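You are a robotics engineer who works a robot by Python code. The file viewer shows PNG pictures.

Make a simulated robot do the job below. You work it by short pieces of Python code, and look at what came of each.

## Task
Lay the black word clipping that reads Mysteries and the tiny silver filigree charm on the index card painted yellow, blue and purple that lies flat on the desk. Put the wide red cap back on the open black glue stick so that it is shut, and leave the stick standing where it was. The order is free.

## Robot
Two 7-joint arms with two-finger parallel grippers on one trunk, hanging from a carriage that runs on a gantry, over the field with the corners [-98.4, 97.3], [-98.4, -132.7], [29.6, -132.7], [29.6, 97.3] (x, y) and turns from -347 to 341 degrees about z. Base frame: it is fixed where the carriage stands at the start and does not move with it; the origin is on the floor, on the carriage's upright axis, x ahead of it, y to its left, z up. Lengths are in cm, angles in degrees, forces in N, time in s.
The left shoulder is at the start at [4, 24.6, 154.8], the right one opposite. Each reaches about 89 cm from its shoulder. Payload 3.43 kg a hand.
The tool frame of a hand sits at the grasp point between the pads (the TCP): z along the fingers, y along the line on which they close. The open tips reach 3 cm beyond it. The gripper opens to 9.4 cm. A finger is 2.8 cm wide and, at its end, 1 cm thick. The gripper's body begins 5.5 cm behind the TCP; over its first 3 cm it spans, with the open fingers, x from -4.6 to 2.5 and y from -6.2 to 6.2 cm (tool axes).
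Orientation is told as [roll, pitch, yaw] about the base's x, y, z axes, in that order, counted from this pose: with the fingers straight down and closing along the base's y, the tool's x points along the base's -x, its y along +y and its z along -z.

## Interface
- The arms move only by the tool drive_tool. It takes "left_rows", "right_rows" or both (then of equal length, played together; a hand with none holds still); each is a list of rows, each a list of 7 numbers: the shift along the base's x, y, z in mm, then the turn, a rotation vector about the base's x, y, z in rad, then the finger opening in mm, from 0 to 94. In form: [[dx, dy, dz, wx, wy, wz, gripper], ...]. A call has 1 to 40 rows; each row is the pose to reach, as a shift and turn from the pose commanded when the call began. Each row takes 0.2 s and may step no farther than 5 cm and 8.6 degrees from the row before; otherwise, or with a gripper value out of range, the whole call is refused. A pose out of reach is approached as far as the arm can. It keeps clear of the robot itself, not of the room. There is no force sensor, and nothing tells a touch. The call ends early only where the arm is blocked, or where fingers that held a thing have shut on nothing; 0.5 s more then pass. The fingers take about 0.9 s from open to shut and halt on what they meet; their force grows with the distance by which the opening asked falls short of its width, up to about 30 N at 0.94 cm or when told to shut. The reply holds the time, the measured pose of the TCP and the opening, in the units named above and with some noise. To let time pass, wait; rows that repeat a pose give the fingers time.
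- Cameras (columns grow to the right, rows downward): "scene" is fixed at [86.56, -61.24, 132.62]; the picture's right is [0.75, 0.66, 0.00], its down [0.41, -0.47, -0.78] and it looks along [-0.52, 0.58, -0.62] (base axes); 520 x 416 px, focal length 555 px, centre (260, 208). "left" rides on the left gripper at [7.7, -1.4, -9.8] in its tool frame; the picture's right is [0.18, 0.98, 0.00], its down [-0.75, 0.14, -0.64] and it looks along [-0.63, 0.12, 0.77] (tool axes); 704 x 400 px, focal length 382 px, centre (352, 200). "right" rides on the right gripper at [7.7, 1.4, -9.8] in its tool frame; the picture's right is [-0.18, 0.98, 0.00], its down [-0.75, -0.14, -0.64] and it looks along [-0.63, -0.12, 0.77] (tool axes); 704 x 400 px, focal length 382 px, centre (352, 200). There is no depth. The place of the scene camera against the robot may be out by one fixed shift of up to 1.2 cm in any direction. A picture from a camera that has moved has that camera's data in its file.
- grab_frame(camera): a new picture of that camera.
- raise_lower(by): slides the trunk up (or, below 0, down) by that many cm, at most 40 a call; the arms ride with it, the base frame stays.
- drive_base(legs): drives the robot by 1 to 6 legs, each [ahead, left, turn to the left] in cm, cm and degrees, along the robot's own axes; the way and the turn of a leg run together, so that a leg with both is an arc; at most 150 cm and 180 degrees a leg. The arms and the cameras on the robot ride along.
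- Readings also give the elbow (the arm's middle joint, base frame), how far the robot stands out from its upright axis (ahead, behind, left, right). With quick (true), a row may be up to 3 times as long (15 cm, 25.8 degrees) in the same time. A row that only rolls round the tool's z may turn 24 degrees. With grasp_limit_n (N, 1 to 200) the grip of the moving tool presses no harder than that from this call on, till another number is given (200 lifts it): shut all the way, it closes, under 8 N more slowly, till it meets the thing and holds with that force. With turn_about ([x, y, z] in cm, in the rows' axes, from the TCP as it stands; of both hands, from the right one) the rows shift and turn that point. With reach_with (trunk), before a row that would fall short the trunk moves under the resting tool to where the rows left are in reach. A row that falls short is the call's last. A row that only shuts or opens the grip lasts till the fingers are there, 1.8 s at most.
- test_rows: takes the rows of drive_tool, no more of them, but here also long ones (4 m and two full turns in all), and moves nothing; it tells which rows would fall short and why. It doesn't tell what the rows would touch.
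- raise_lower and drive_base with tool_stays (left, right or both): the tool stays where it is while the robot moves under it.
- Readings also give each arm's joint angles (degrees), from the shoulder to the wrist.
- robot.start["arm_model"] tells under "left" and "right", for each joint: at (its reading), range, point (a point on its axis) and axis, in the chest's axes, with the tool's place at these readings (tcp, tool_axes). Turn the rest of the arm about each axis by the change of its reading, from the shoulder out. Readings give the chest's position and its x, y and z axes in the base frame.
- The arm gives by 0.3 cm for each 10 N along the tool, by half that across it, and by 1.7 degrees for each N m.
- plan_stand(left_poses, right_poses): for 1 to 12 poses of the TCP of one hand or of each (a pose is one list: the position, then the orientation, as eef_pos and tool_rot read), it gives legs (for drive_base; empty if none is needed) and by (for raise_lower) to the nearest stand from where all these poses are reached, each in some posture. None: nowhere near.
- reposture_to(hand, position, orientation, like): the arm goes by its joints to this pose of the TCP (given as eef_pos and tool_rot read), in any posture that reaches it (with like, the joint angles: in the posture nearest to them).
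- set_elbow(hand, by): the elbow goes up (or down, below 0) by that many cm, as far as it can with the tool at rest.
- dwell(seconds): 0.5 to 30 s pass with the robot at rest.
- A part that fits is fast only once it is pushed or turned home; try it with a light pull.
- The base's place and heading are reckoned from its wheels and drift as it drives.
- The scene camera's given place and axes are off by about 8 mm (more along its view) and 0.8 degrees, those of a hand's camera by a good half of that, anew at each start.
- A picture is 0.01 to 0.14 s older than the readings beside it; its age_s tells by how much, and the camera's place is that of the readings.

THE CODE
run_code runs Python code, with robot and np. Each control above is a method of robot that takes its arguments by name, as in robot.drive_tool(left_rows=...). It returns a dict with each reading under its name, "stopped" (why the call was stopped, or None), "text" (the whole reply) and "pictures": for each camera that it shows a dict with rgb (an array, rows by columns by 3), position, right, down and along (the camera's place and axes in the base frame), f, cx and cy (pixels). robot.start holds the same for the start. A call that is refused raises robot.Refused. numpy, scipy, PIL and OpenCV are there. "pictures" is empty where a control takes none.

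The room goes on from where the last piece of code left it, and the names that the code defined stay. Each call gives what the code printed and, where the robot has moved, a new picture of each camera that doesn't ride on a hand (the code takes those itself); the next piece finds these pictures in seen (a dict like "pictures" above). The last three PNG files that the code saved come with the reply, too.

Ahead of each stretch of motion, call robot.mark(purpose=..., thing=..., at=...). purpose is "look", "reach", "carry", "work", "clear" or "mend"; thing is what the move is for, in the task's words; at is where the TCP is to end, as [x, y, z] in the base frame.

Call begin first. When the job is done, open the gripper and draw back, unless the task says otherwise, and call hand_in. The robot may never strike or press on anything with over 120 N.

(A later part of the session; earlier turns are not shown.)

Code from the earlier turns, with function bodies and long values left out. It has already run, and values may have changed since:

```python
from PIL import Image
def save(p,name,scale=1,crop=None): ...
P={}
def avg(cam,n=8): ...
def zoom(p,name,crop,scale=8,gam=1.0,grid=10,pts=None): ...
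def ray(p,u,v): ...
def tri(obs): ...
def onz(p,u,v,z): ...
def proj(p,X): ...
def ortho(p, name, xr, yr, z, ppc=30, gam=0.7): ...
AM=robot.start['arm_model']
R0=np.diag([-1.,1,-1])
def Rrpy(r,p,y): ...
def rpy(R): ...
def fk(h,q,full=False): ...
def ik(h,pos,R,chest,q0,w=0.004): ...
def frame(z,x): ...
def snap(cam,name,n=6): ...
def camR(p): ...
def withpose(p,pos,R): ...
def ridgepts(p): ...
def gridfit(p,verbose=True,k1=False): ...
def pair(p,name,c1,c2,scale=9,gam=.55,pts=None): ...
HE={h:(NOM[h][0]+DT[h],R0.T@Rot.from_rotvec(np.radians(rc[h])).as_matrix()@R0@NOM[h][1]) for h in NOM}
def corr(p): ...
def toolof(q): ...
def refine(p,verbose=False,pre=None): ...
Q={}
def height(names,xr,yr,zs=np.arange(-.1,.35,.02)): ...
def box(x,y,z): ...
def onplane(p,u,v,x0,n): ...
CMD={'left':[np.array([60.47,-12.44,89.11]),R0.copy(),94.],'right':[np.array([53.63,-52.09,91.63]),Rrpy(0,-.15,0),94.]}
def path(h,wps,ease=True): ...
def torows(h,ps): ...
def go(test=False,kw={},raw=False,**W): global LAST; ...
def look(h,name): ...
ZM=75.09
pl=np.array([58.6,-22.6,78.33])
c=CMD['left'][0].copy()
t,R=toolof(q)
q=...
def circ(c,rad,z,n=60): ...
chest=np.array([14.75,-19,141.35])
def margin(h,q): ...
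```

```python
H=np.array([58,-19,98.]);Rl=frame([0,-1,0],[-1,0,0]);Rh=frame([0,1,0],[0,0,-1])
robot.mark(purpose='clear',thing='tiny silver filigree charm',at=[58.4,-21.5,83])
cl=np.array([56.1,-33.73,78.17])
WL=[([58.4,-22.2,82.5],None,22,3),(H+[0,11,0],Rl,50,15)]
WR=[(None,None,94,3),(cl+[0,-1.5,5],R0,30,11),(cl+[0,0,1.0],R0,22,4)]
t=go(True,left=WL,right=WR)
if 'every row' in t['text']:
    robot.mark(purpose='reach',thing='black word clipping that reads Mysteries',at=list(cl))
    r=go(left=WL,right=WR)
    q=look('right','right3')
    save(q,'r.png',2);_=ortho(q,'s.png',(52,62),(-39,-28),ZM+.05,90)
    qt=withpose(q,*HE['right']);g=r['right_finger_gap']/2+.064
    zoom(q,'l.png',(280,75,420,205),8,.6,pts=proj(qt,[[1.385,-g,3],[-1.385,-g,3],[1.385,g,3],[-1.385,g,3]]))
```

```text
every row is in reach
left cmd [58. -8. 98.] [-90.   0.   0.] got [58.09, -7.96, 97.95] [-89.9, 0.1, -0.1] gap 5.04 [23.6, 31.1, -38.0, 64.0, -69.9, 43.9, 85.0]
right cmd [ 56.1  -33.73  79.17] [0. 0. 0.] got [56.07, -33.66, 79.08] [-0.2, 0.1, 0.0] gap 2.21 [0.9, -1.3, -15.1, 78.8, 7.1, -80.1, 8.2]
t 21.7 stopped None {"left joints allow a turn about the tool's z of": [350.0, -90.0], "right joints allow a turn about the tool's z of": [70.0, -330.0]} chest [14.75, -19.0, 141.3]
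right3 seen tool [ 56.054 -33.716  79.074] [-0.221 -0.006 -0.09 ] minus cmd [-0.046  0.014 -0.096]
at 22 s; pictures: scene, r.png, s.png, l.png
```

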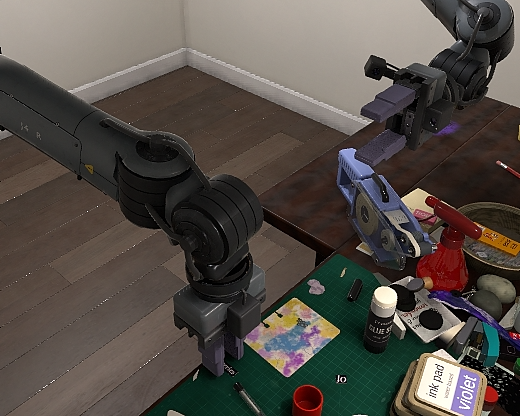

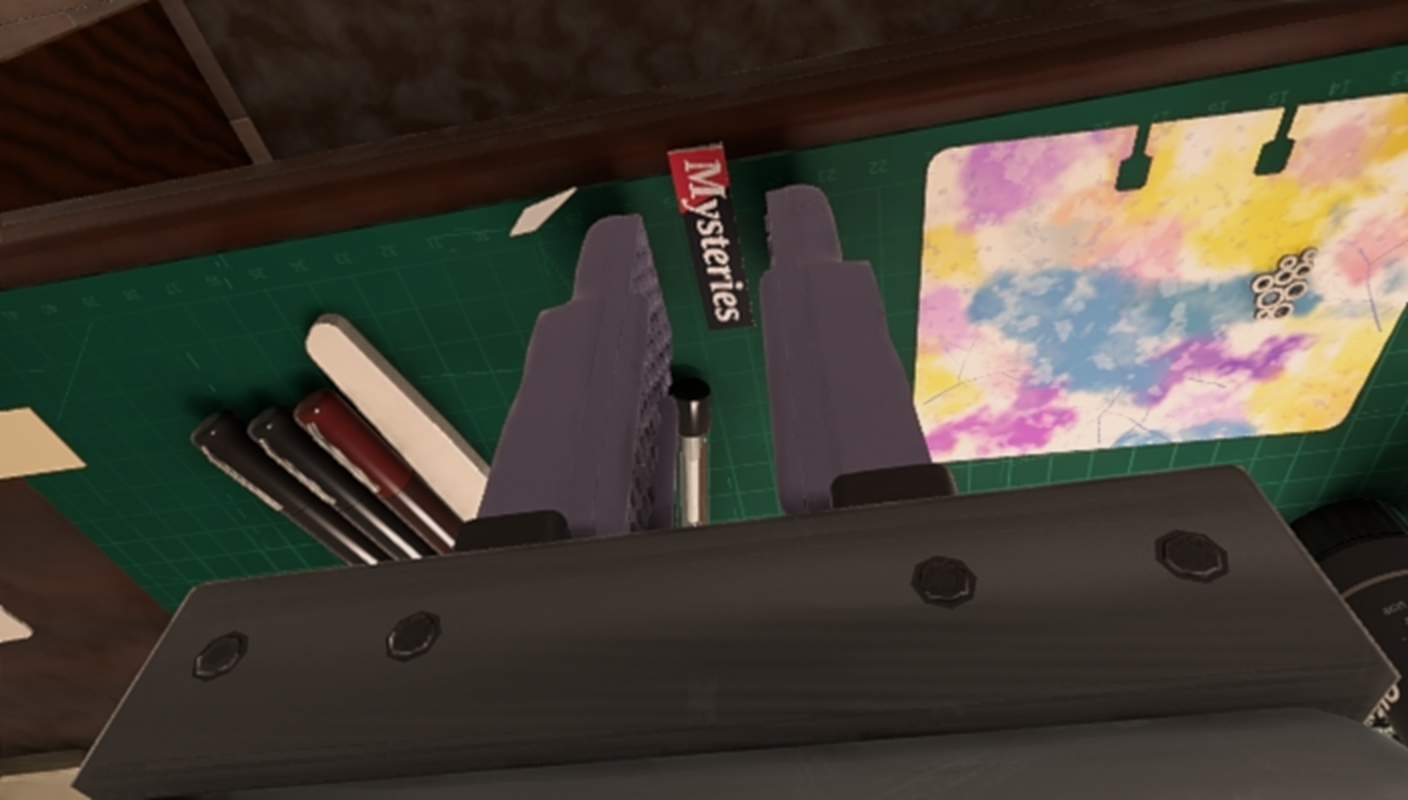

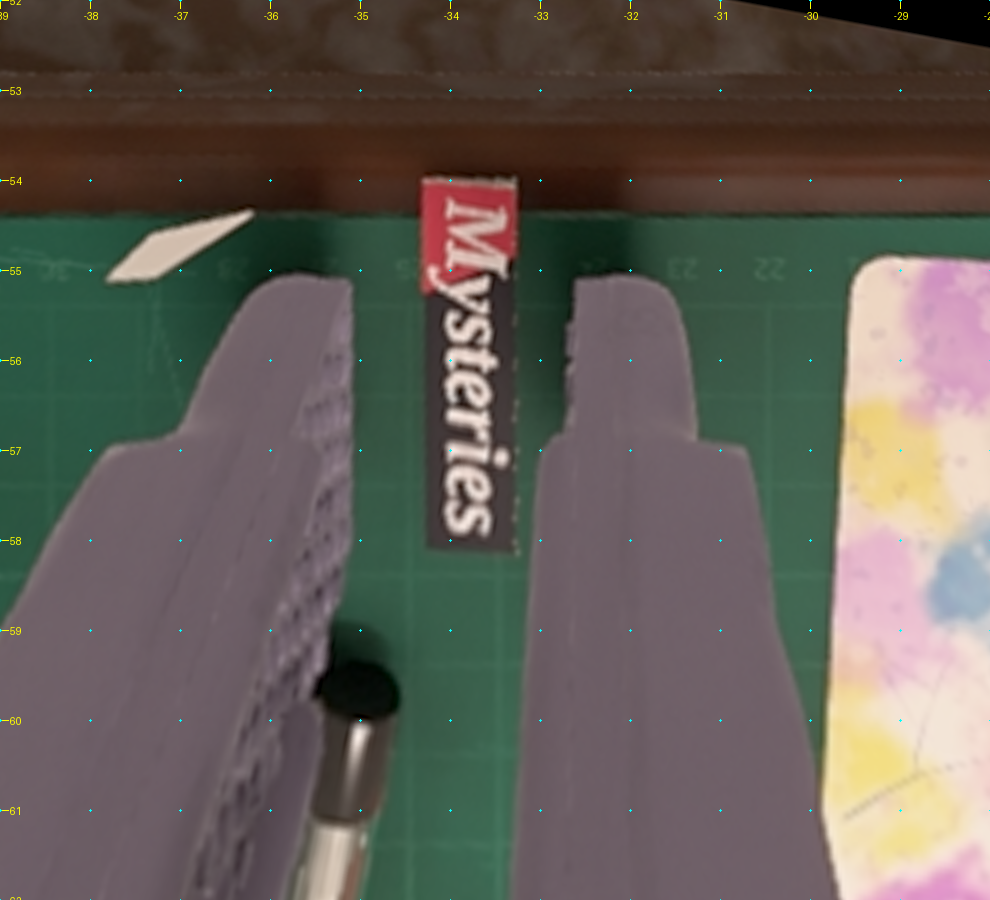

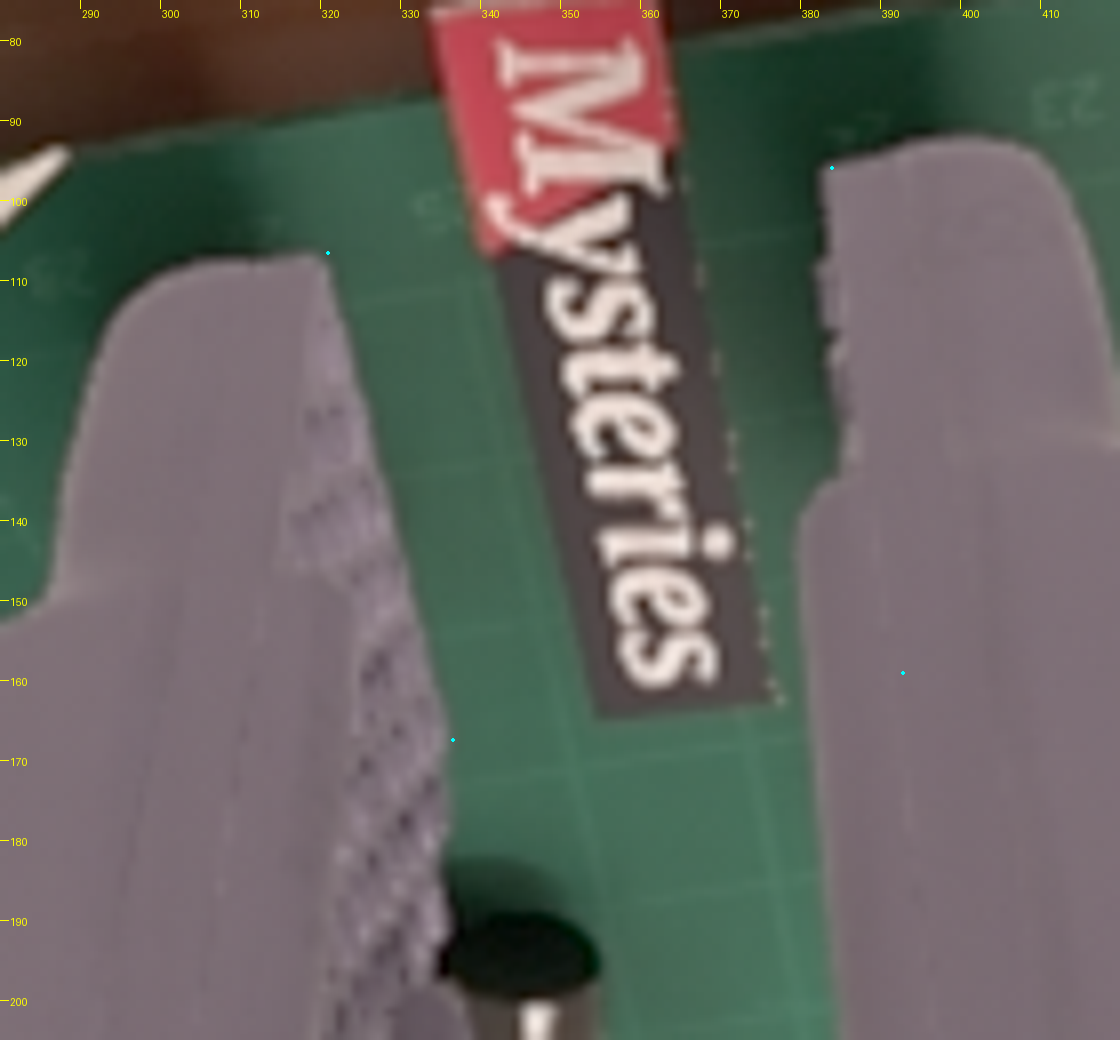

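```python
r=go(right=[([56.14,-33.76,78.10],Rrpy(.2,0,.5),17,4)])
q=look('right','right4')
zoom(q,'l.png',(280,60,420,205),7,.6)
```

```text
right cmd [ 56.14 -33.76  78.1 ] [0.2 0.  0.5] got [56.12, -33.82, 78.17] [0.4, 0.1, 0.3] gap 1.61 [1.0, -1.9, -13.8, 77.0, 6.1, -78.4, 7.5]
t 23.3 stopped None {"right joints allow a turn about the tool's z of": [70.0, -330.0]} chest [14.75, -19.01, 141.31]
right4 seen tool [ 56.033 -33.832  78.165] [ 0.361 -0.079  0.31 ] minus cmd [-0.107 -0.072  0.065]
at 23 s; pictures: scene, l.png
```

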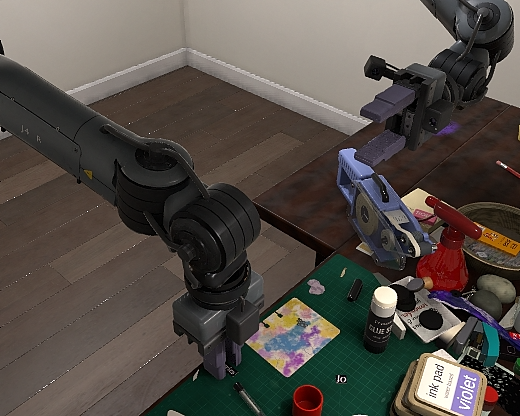

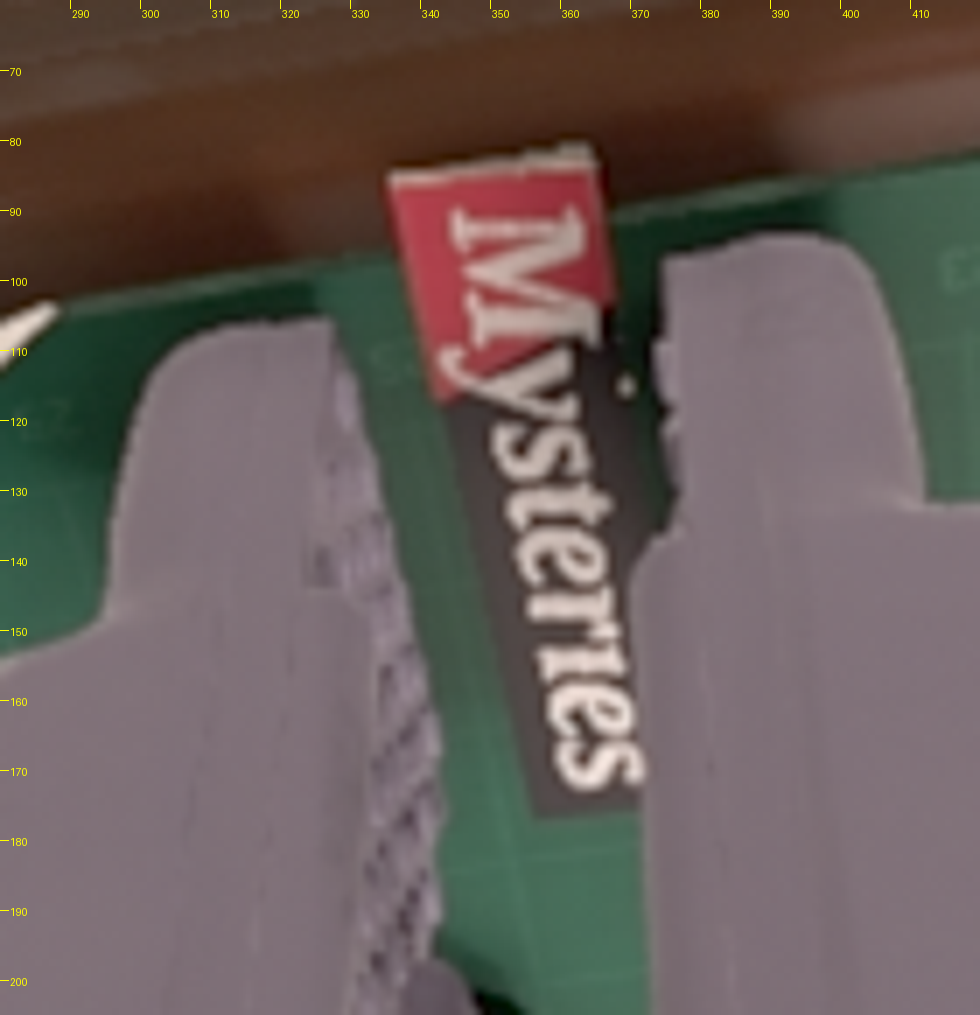

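```python
r=go(right=[([56.14,-33.73,78.15],Rrpy(0,0,.5),17,1),(None,None,0,1)],kw=dict(grasp_limit_n=6))
q=look('right','right5')
zoom(q,'l.png',(280,60,420,205),7,.6)
```

```text
right cmd [ 56.14 -33.73  78.15] [0.  0.  0.5] got [56.12, -33.87, 78.16] [-0.1, -0.1, 0.6] gap 0.92 [1.1, -1.6, -14.4, 77.0, 6.4, -78.4, 7.7]
t 24.3 stopped None {"right joints allow a turn about the tool's z of": [70.0, -330.0]} chest [14.75, -19.03, 141.31]
right5 seen tool [ 56.017 -33.896  78.153] [-0.033 -0.207  0.599] minus cmd [-0.123 -0.166  0.003]
at 24 s; pictures: scene, l.png
```

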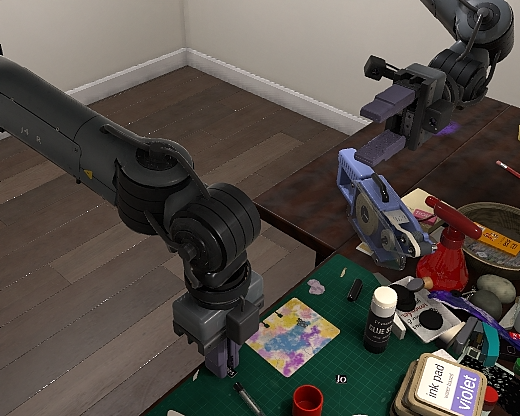

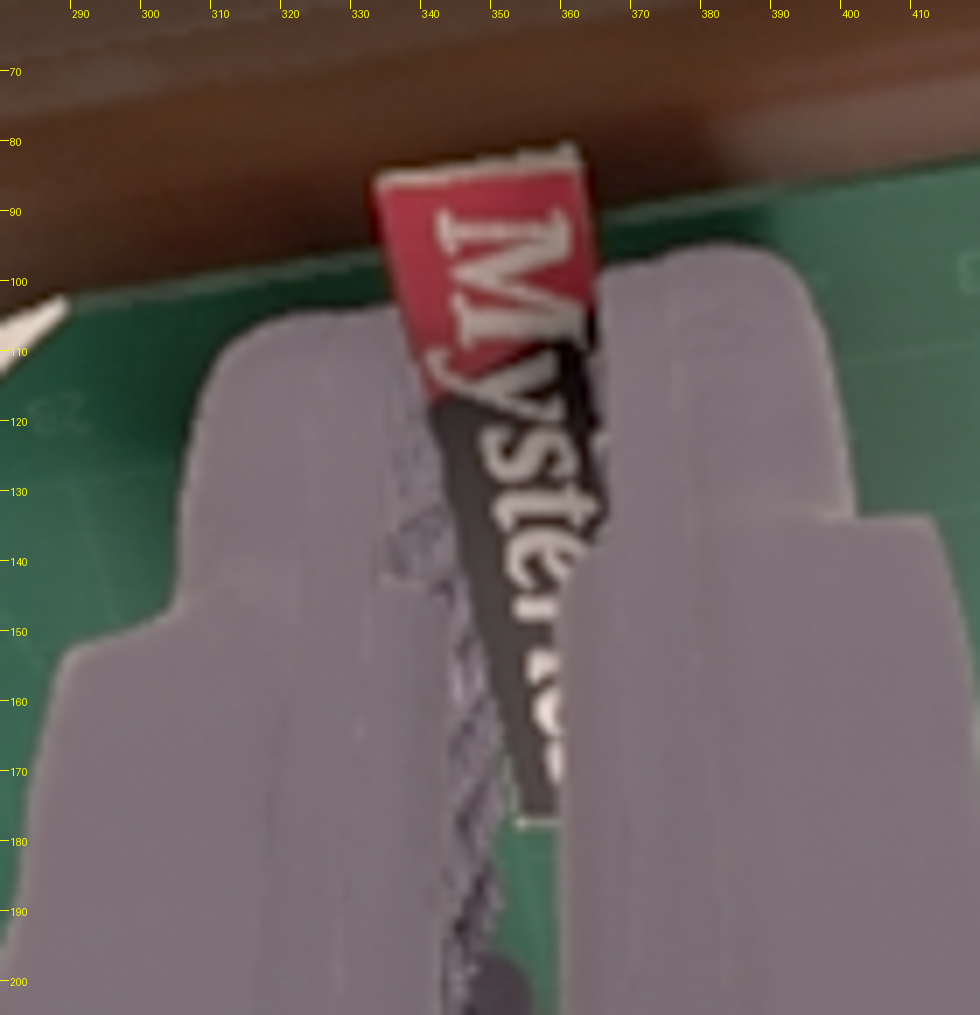

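```python
pr=np.array([59.5,-26.3,78.35])
robot.mark(purpose='carry',thing='black word clipping that reads Mysteries',at=list(pr))
c=CMD['right'][0].copy()
r=go(right=[(c+[.1,.1,1.5],None,0,4),((c+pr)/2+[0,0,2.6],None,0,3),(pr+[0,0,.7],None,0,4)])
q=look('right','right6')
save(q,'r.png',2)
```

```text
right cmd [ 59.5  -26.3   79.05] [0.  0.  0.5] got [59.49, -26.31, 79.06] [0.1, 0.0, 0.4] gap 0.92 [9.8, -6.3, -21.7, 66.3, 9.8, -77.6, 12.4]
t 27.0 stopped None {"right joints allow a turn about the tool's z of": [30.0, -340.0]} chest [14.74, -19.0, 141.3]
right6 seen tool [ 59.503 -26.344  79.001] [ 0.055 -0.146  0.45 ] minus cmd [ 0.003 -0.044 -0.049]
at 27 s; pictures: scene, r.png
```

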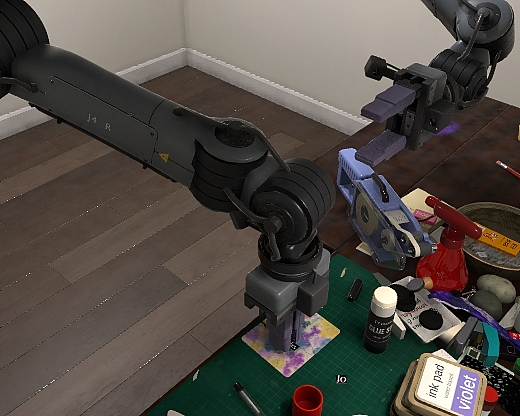

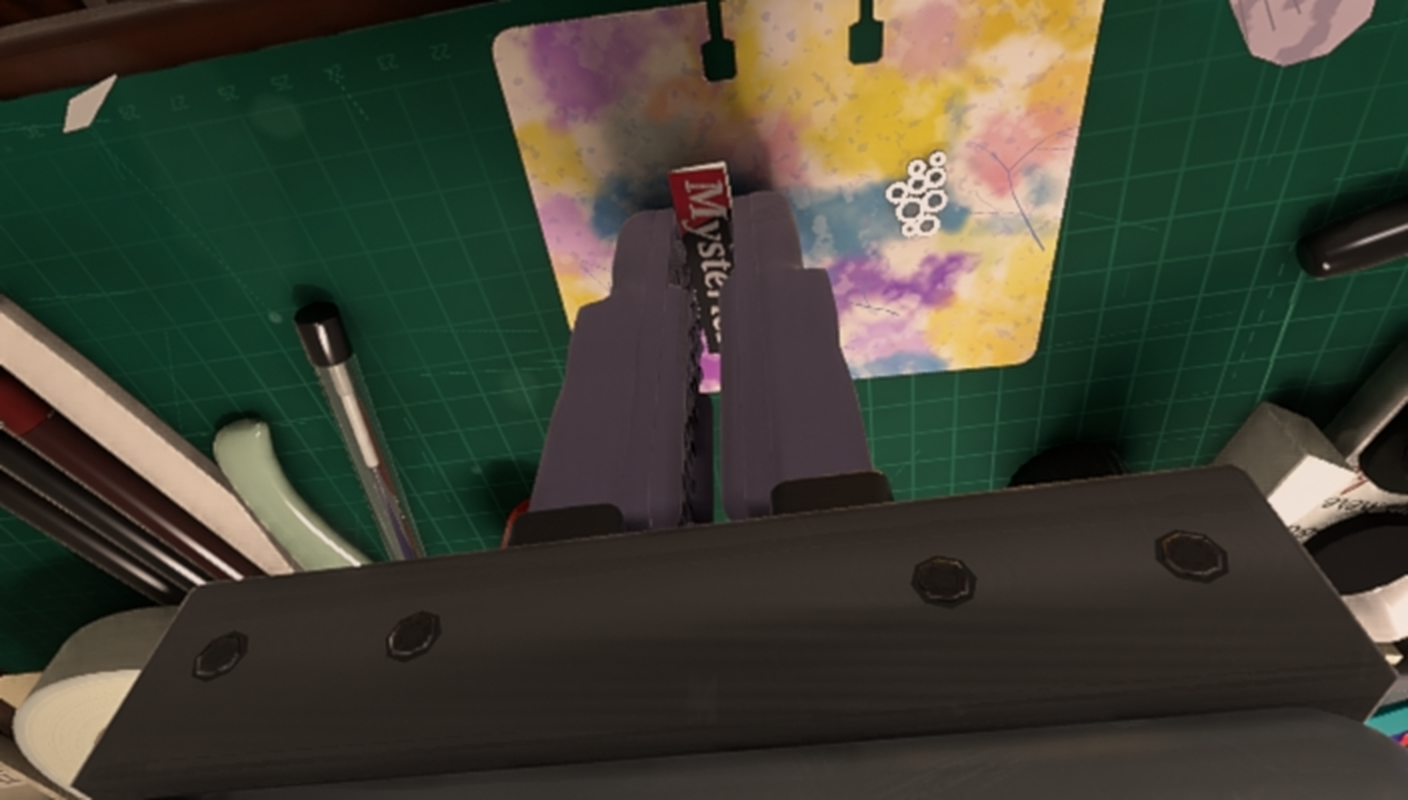

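```python
r=go(right=[([59.5,-26.3,78.33],None,0,3)])
q=look('right','right7')
if toolof(q)[0][2]<78.45:
    robot.mark(purpose='clear',thing='black word clipping that reads Mysteries',at=list(CMD['right'][0]))
    r=go(right=[(None,None,22,1)])
    q=look('right','right8')
zoom(q,'r.png',(230,0,560,220),4,.7)
def multi(names,pts,name,size=460,gam=.6,cols=3,pad=1.25):
    ims=[]
    for nm in names:
        uv=proj(Q[nm],pts);c=(uv.max(0)+uv.min(0))/2;w=int(np.ptp(uv,axis=0).max()*pad/2)+1
        cr=(int(c[0])-w,int(c[1])-w,int(c[0])+w,int(c[1])+w)
        zoom(Q[nm],'/tmp/a.png',cr,size/(2*w),gam,grid=20,pts=uv);ims.append(Image.open('/tmp/a.png').copy())
    rows=(len(ims)+cols-1)//cols;im=Image.new('RGB',(size*cols,size*rows))
    for i,a in enumerate(ims): im.paste(a,(size*(i%cols),size*(i//cols)))
    im.save(name)
cap=np.array([67.495,-31.937]);st=np.array([67.8,-18.47])
multi(['left1','left2','right1','right2','scene0','right0'],np.r_[circ(cap,1.57,78.03,24),circ(cap,1.57,ZM+.1,24)],'l.png')
multi(['left1','left2','left0','scene0','right0','right3'],np.r_[circ(st,1.3,84.1,20),circ(st,1.4,83.3,20),circ(st,1.5,81.5,20),circ(st,1.5,76.4,20),circ(st,1.4,ZM,20)],'s.png',size=520)
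```

```text
right cmd [ 59.5  -26.3   78.33] [0.  0.  0.5] got [59.59, -26.35, 78.36] [0.1, 0.0, 0.5] gap 0.92 [10.3, -6.6, -21.4, 64.4, 9.5, -76.2, 12.5]
t 28.0 stopped None {"right joints allow a turn about the tool's z of": [20.0, -340.0]} chest [14.75, -19.0, 141.31]
right7 seen tool [ 59.514 -26.3    78.238] [ 0.073 -0.183  0.487] minus cmd [ 0.014  0.    -0.092]
right cmd [ 59.5  -26.3   78.33] [0.  0.  0.5] got [59.59, -26.36, 78.36] [0.1, 0.0, 0.5] gap 2.23 [10.3, -6.6, -21.4, 64.4, 9.5, -76.2, 12.5]
t 28.7 stopped None {"right joints allow a turn about the tool's z of": [20.0, -340.0]} chest [14.75, -19.0, 141.3]
right8 seen tool [ 59.516 -26.303  78.238] [ 0.067 -0.186  0.493] minus cmd [ 0.016 -0.003 -0.092]
at 29 s; pictures: scene, l.png, a.png, s.png
```

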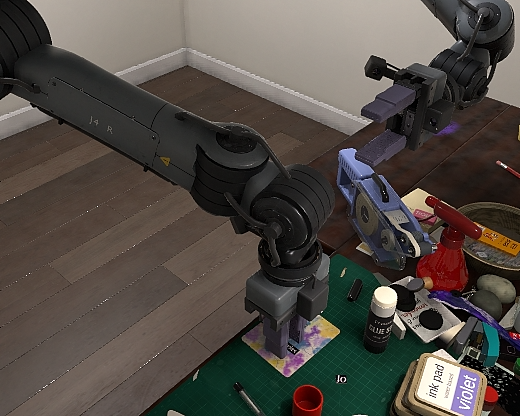

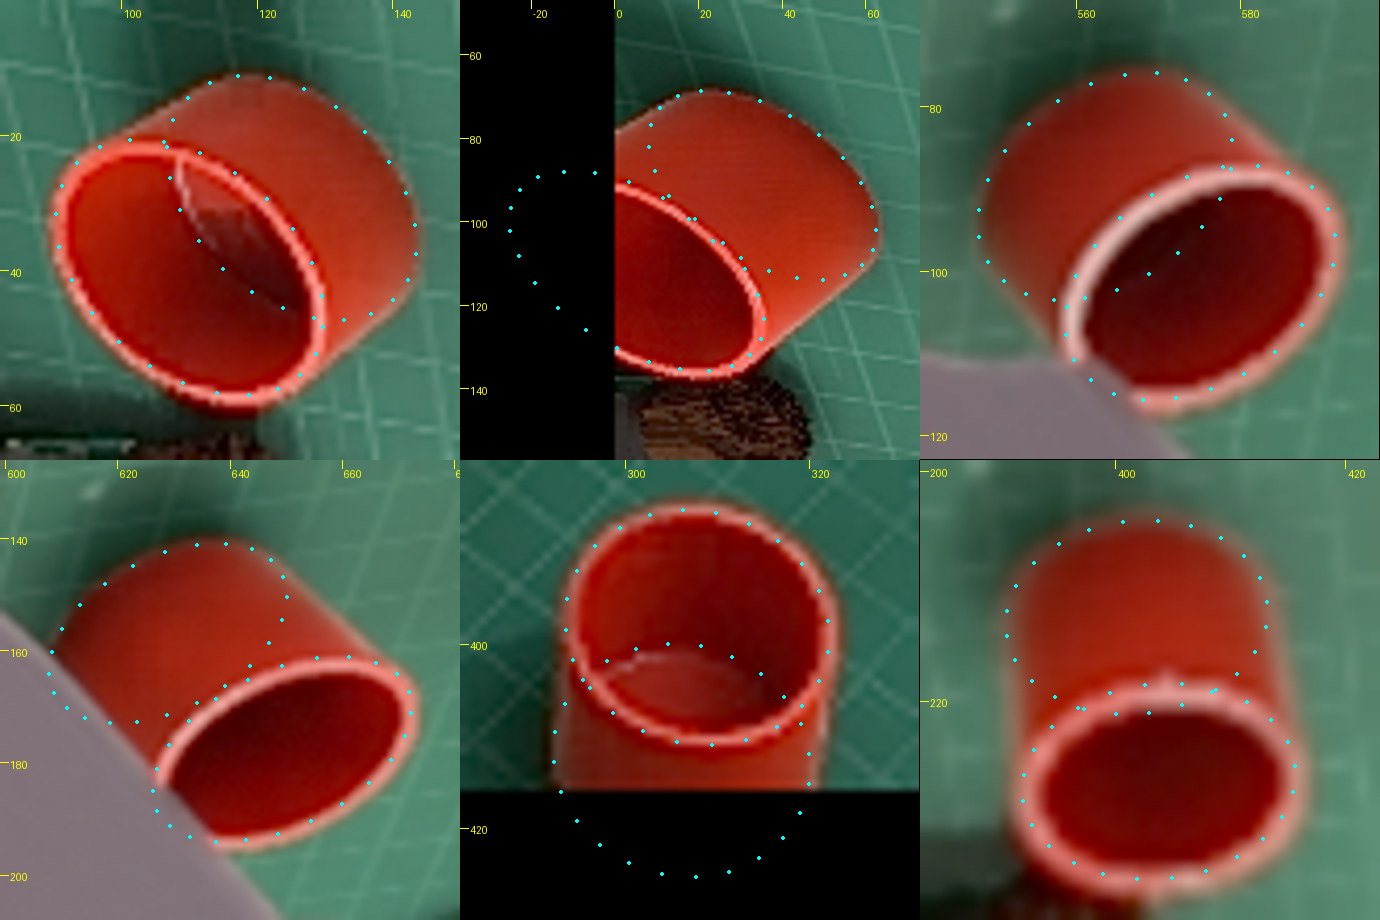

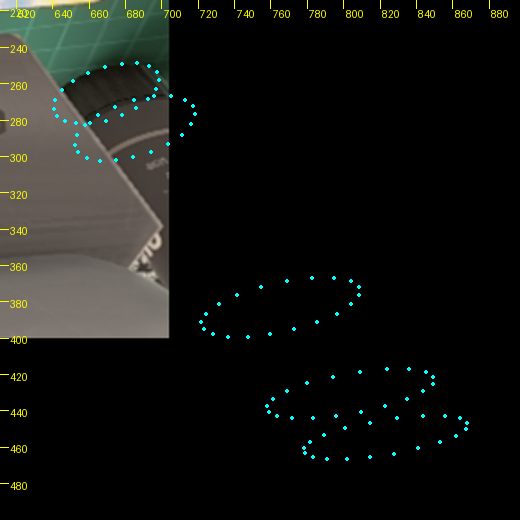

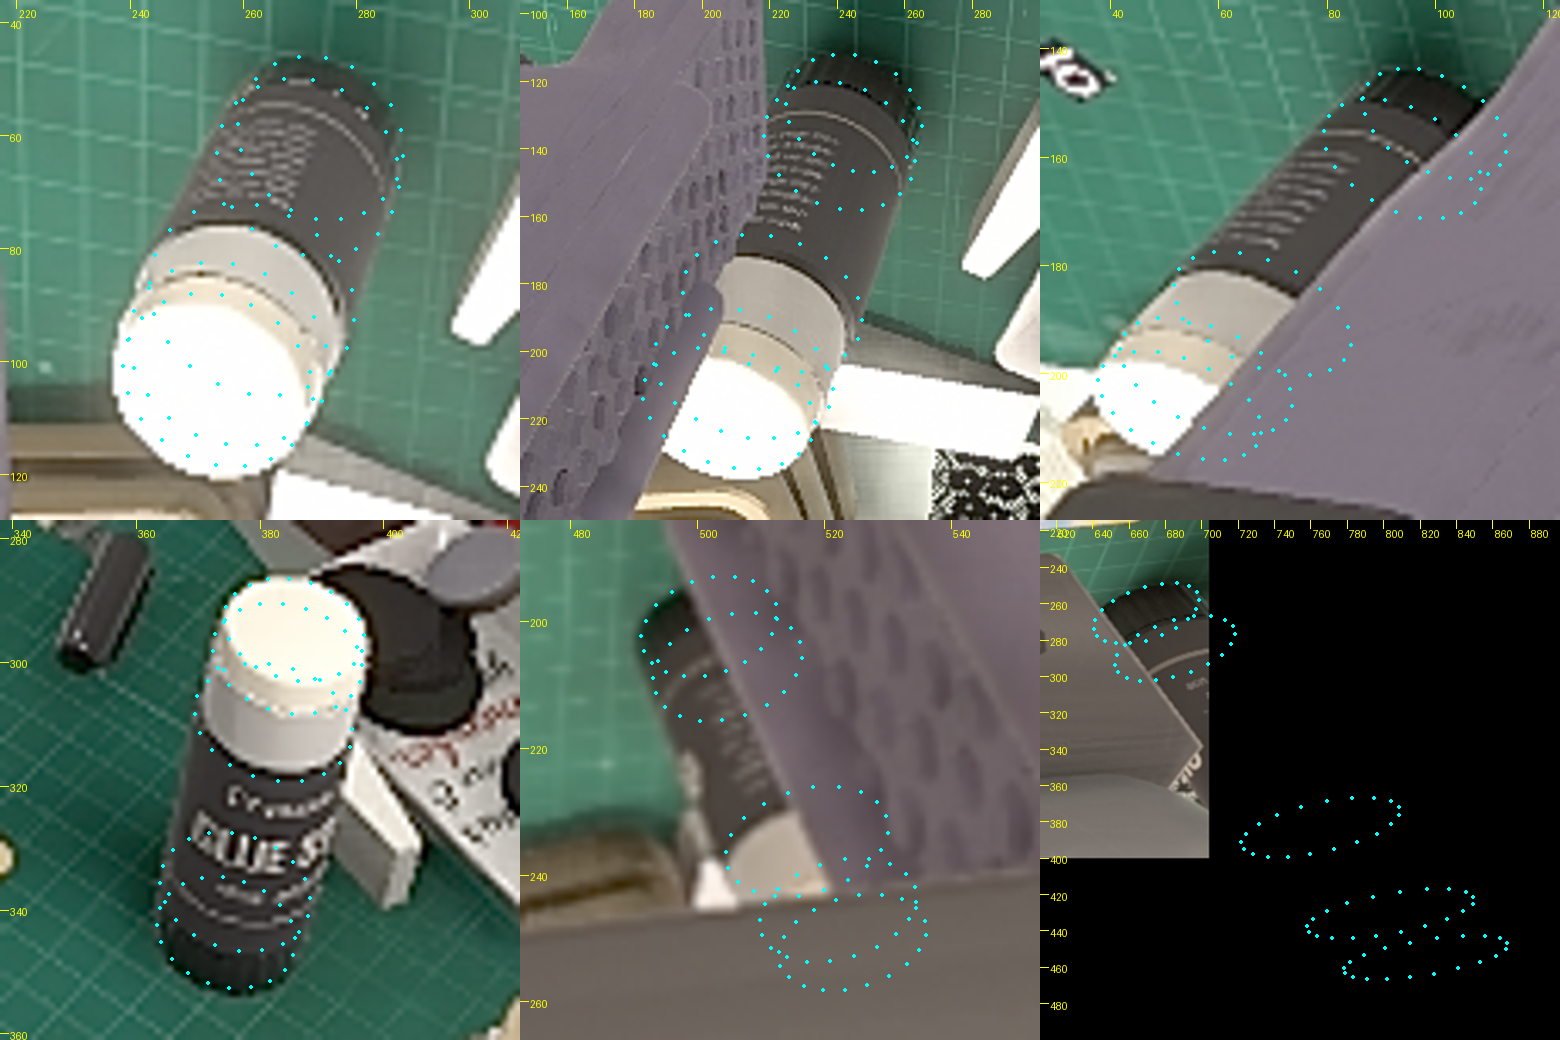

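```python
cg=np.array([67.5,-31.92,80.04])
robot.mark(purpose='reach',thing='wide red cap',at=list(cg))
c=CMD['right'][0].copy()
W=[(c+[.2,-.1,2.8],None,22,3),((c+cg)/2+[-1,.7,4.3],R0,42,3),(cg+[-.3,.2,2.8],R0,50,3),(cg,R0,50,4)]
t=go(True,right=W)
if 'every row' in t['text']:
    r=go(right=W)
    q=look('right','right9')
    zoom(q,'r.png',(0,0,704,400),2,.8,grid=50,pts=proj(q,np.r_[circ(cap,1.6,78.05,24),circ(cap,1.6,ZM+.1,24)]))
```

```text
every row is in reach
right cmd [ 67.5  -31.92  80.04] [0. 0. 0.] got [67.47, -31.73, 79.91] [0.0, 0.2, 0.1] gap 5.08 [22.6, -6.4, -11.6, 51.4, 5.3, -75.0, 8.0]
t 31.7 stopped None {"right joints allow a turn about the tool's z of": [60.0, -330.0]} chest [14.75, -18.99, 141.3]
right9 seen tool [ 67.541 -31.791  79.95 ] [-0.03   0.008  0.103] minus cmd [ 0.041  0.129 -0.09 ]
at 32 s; pictures: scene, r.png
```

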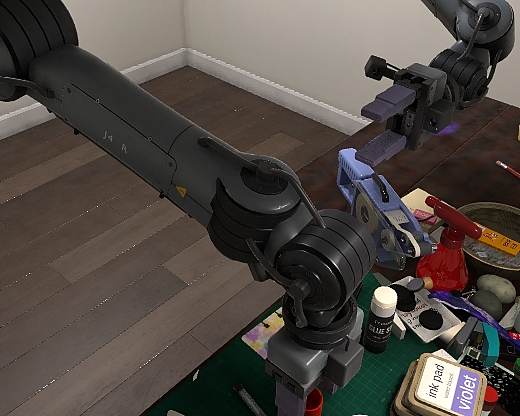

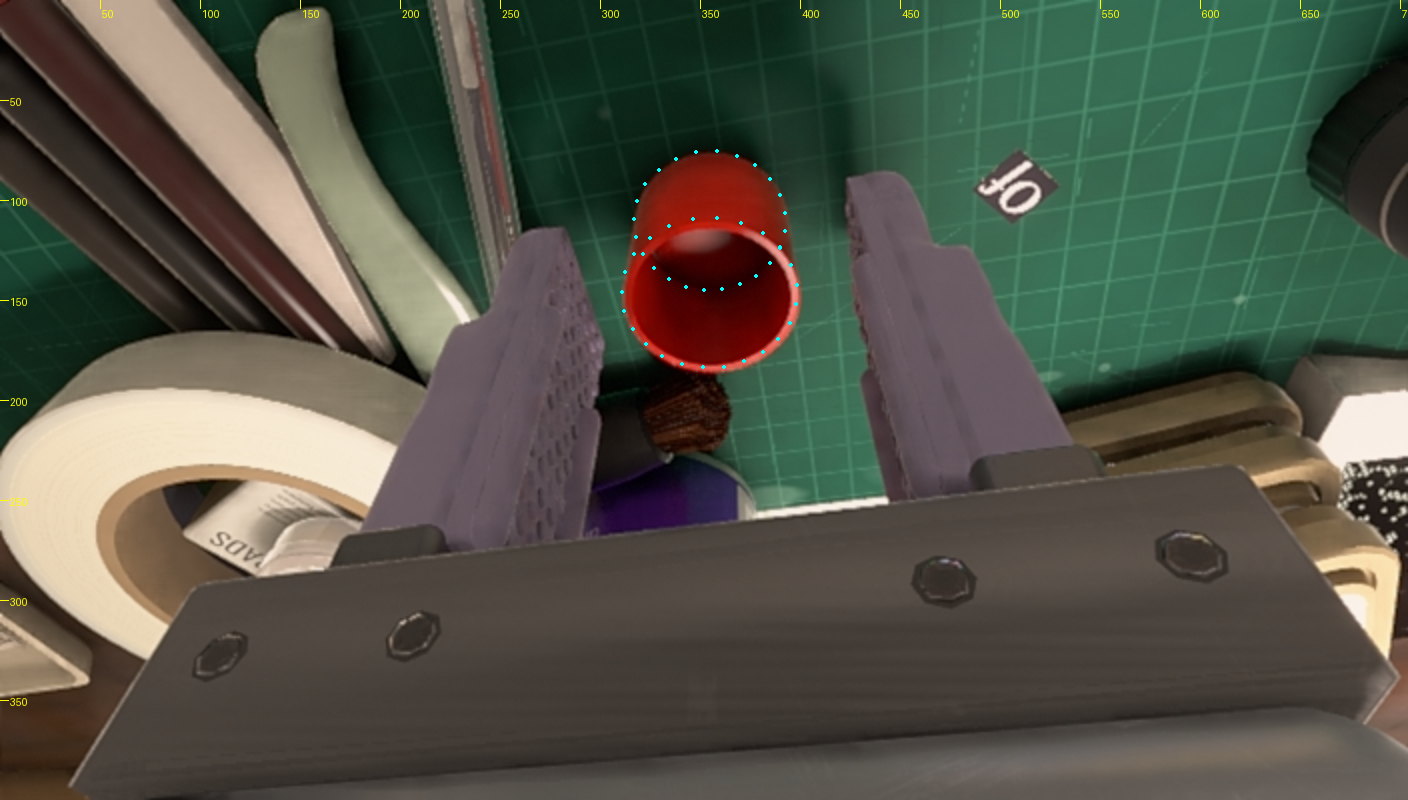

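```python
r=go(right=[(cg+[0,-.11,0],None,46,1),(None,None,0,1)],kw=dict(grasp_limit_n=12))
q=look('right','right10')
zoom(q,'r.png',(250,40,460,220),5,.8,grid=20)
W=[(cg+[-.4,.2,5],None,0,4),(H+[0,-2,0],Rh,0,19)]
t=go(True,right=W)
if 'every row' in t['text'] and 2.8<r['right_finger_gap']<3.4:
    robot.mark(purpose='carry',thing='wide red cap',at=list(H+[0,-2,0]))
    r=go(right=W)
    save(snap('left','left10'),'l.png',2);save(snap('right','right11'),'s.png',2)
```

```text
right cmd [ 67.5  -32.03  80.04] [0. 0. 0.] got [67.51, -31.97, 80.0] [0.0, 0.2, 0.1] gap 3.27 [22.3, -6.3, -11.4, 52.0, 5.2, -75.2, 7.8]
t 33.4 stopped None {"right joints allow a turn about the tool's z of": [60.0, -330.0]} chest [14.74, -19.0, 141.3]
right10 seen tool [ 67.428 -31.985  79.952] [0.003 0.021 0.093] minus cmd [-0.072  0.045 -0.088]
every row is in reach
code35:9: UserWarning: Gimbal lock detected. Setting third angle to zero since it is not possible to uniquely determine all angles.
  r=go(right=W)
right cmd [ 58. -21.  98.] [ 90. -90.   0.] got [58.07, -20.97, 97.98] [31.4, -89.6, 58.7] gap 3.27 [22.1, 23.2, -38.4, 67.3, -62.7, 35.4, 0.3]
t 40.3 stopped None {"right joints allow a turn about the tool's z of": [180.0, -260.0]} chest [14.75, -19.0, 141.3]
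at 40 s; pictures: scene, r.png, l.png, s.png
```

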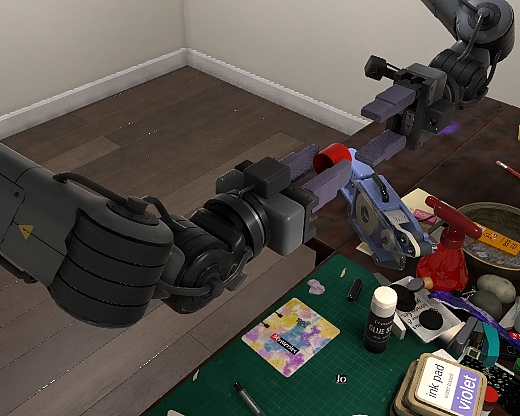

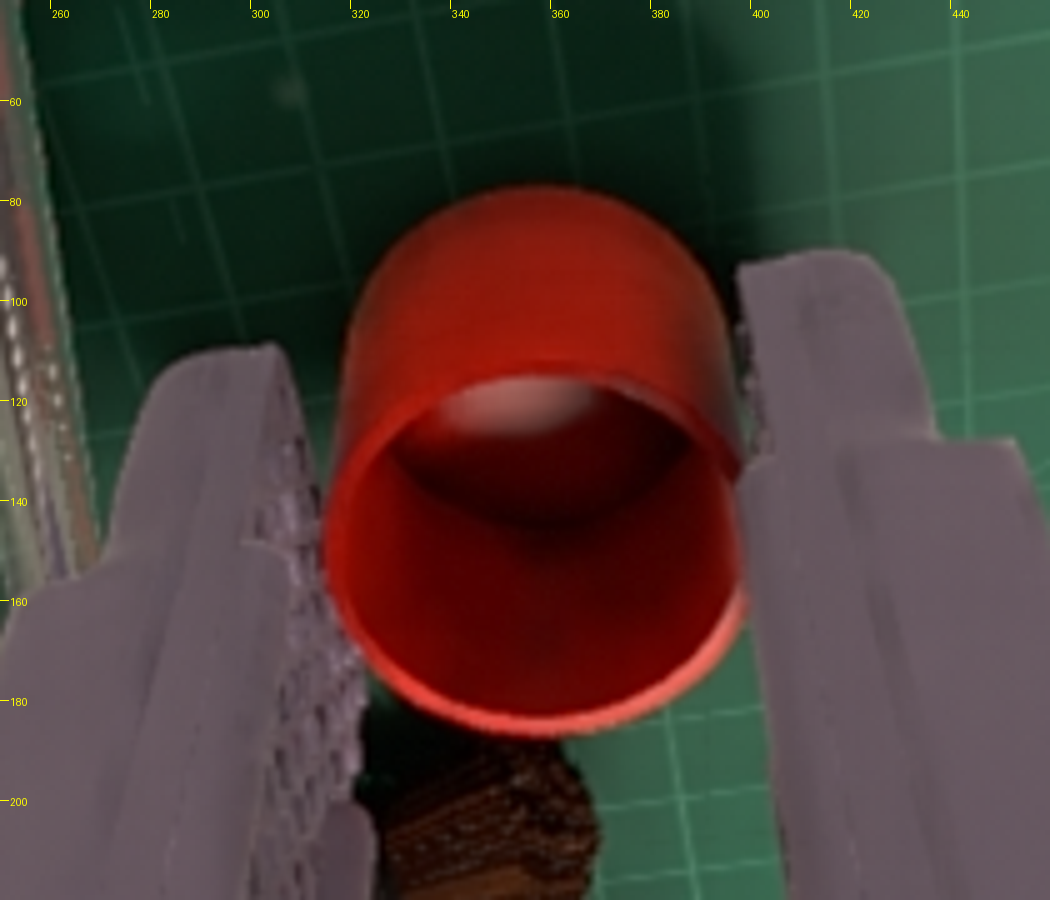

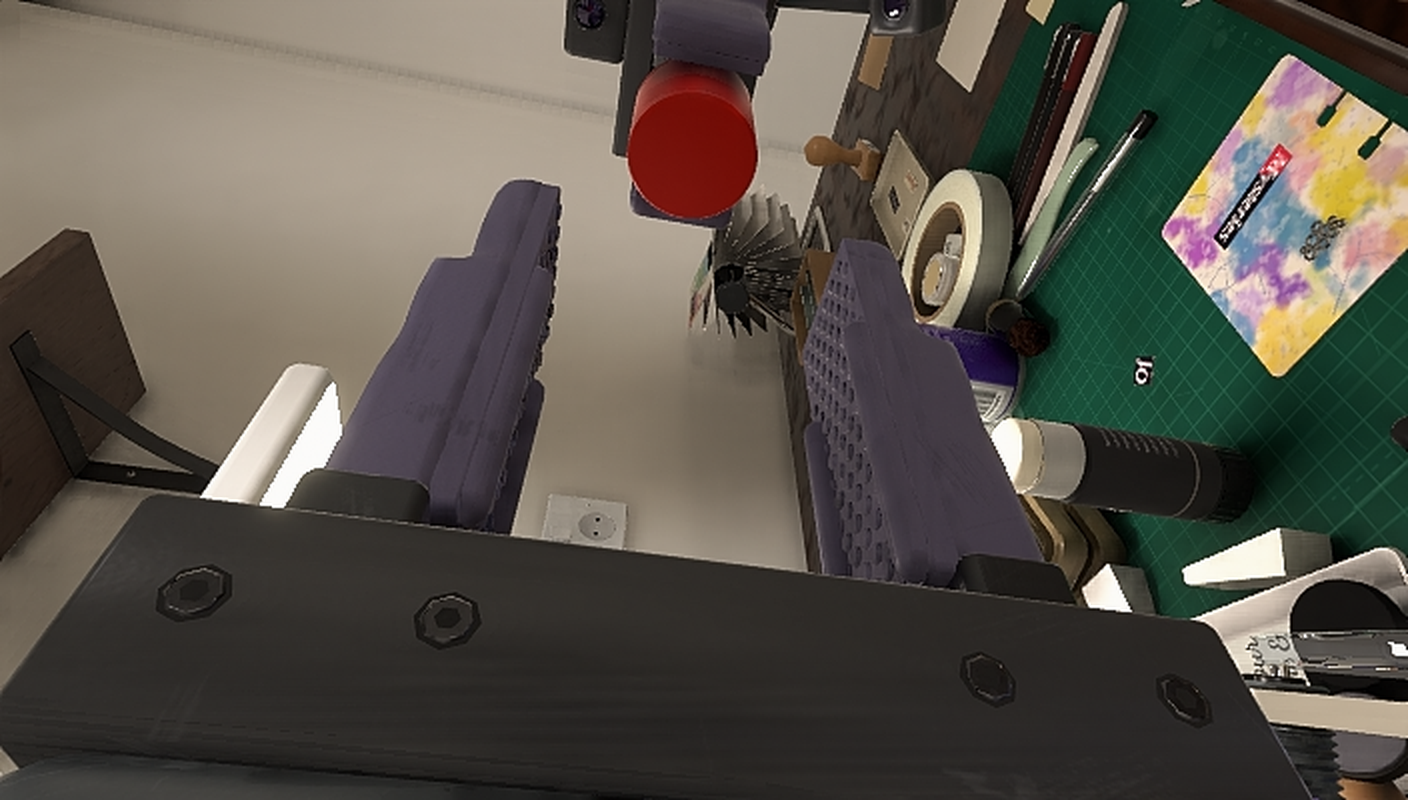

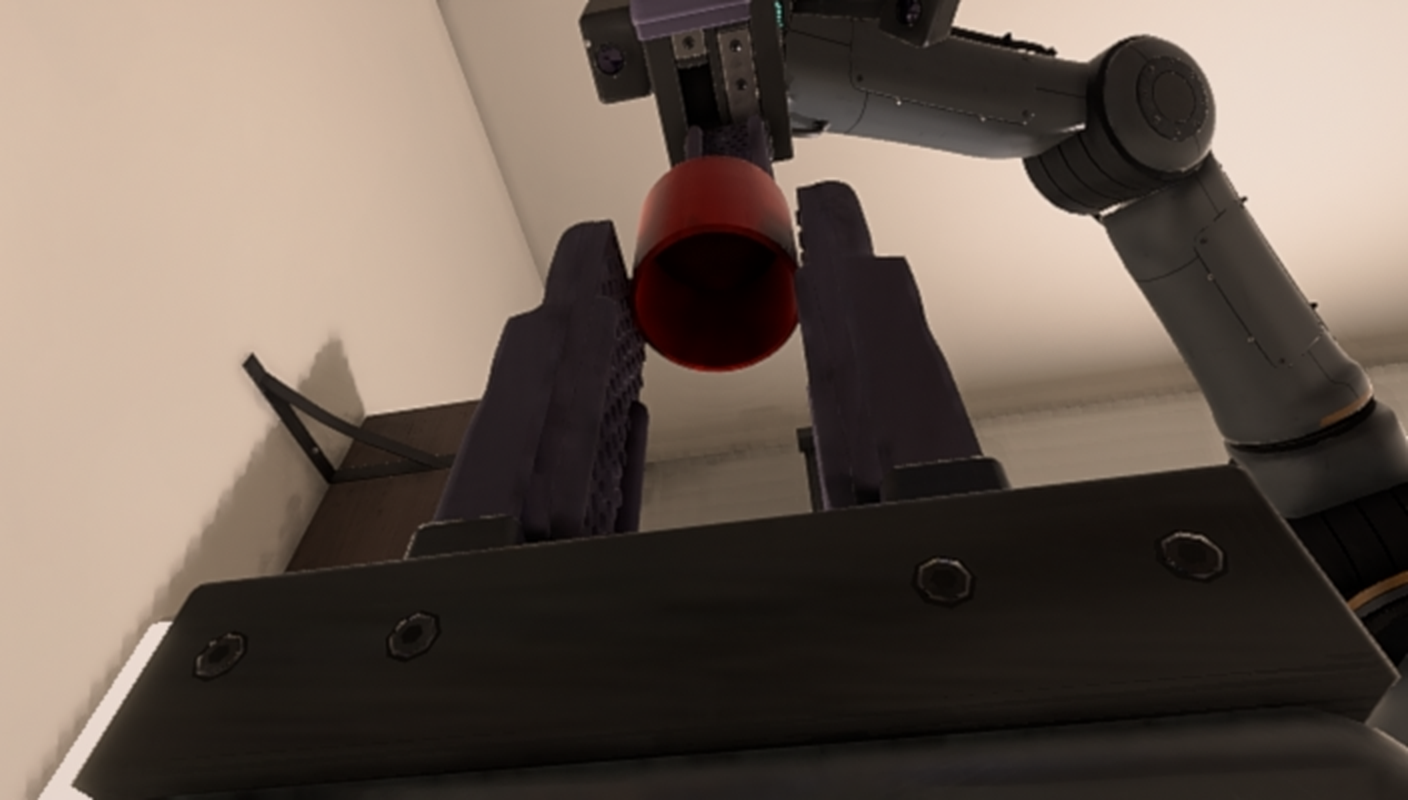

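```python
import warnings;warnings.filterwarnings('ignore')
Q['left10']=refine(P['left10'],True);tl,Rlt=toolof(Q['left10']);print(tl,rpy(Rlt),toolof(corr(P['left10']))[0])
tr,Rrt=toolof(corr(P['right11']));print(tr,Rrt)
def cyl(t,R,c,rad,zs,n=24): return np.vstack([t+circ(c,rad,z,n)@R.T for z in zs])
capw=cyl(tr,Rrt,[-.07,0],1.6,[1.85,4.8])
zoom(Q['left10'],'l.png',(290,0,410,130),7,.7,pts=proj(Q['left10'],capw))
print(onplane(Q['left10'],346.3,78.7,tr+Rrt@[0,0,4.8],np.array([0,1,0])),tr+Rrt@[-.07,0,4.8])
st=np.array([67.8,-18.5])
stick=lambda st:np.r_[circ(st,1.3,84.2,24),circ(st,1.42,83.45,24),circ(st,1.5,81.75,24),circ(st,1.5,76.4,24),circ(st,1.42,ZM,24)]
zoom(Q['left10'],'r.png',(480,190,640,280),9,.6,pts=proj(Q['left10'],stick(st)))
```

```text
22103 rot/dz [ 0.022  0.003 -0.033 -0.181] phase [0.52  0.361] score -1.6
[58.07  -7.861 97.822] [-89.906   0.224  -0.067] [58.145 -8.046 98.008]
[ 58.169 -21.104  97.836] [[-0.004 -1.    -0.003]
 [-0.003 -0.003  1.   ]
 [-1.     0.004 -0.003]]
[ 58.001 -16.304  97.861] [ 58.156 -16.303  97.89 ]
at 40 s; pictures: l.png, r.png
```

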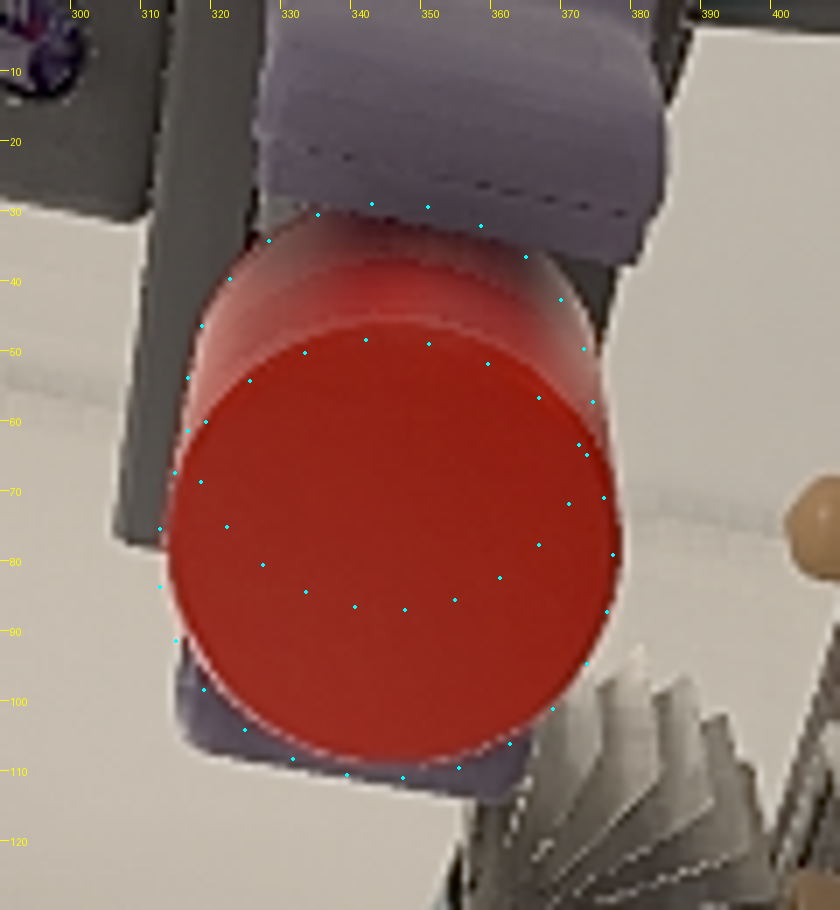

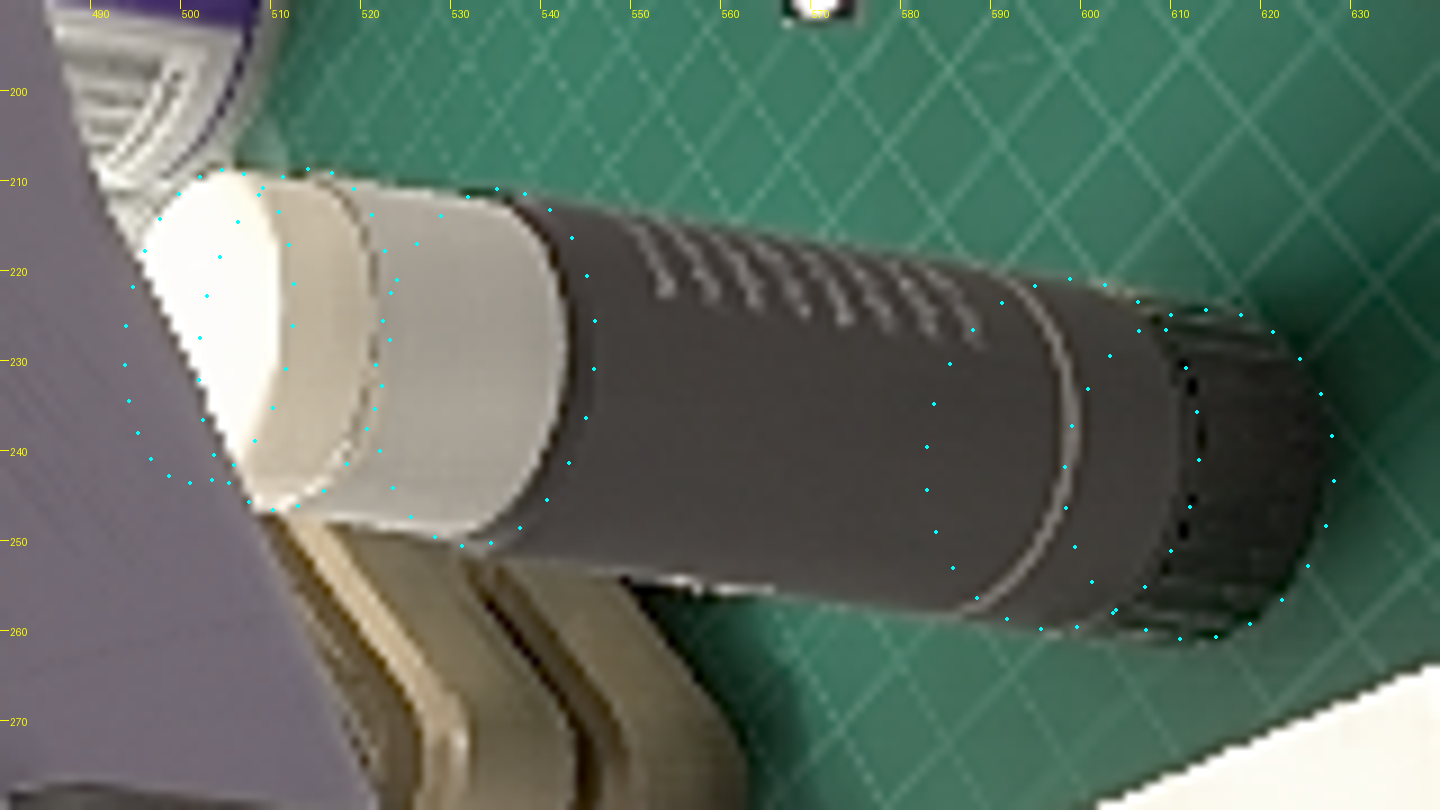

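```python
lt=CMD['left'][0]+[-.08,-6.7,.02]
robot.mark(purpose='reach',thing='wide red cap',at=list(lt))
r=go(left=[(lt,None,44,6)])
p=snap('left','left11');snap('right','right12')
qt=withpose(p,*HE['left'])
zoom(qt,'l.png',(260,50,440,220),6,.7,pts=proj(qt,np.r_[circ([0,0],1.6,1.55,24),[[1.7,-1.385,3.25],[1.7,1.385,3.25],[-1.7,-1.385,3.25],[-1.7,1.385,3.25]]]))
zoom(P['right12'],'r.png',(260,50,440,220),6,.5)
```

```text
left cmd [ 57.92 -14.7   98.02] [-90.   0.   0.] got [57.84, -14.48, 98.07] [-89.9, 0.1, -0.2] gap 4.45 [21.6, 25.0, -36.6, 67.1, -65.5, 36.7, 88.7]
t 41.9 stopped None {"left joints allow a turn about the tool's z of": [350.0, -90.0]} chest [14.76, -19.0, 141.3]
at 42 s; pictures: scene, l.png, r.png
```

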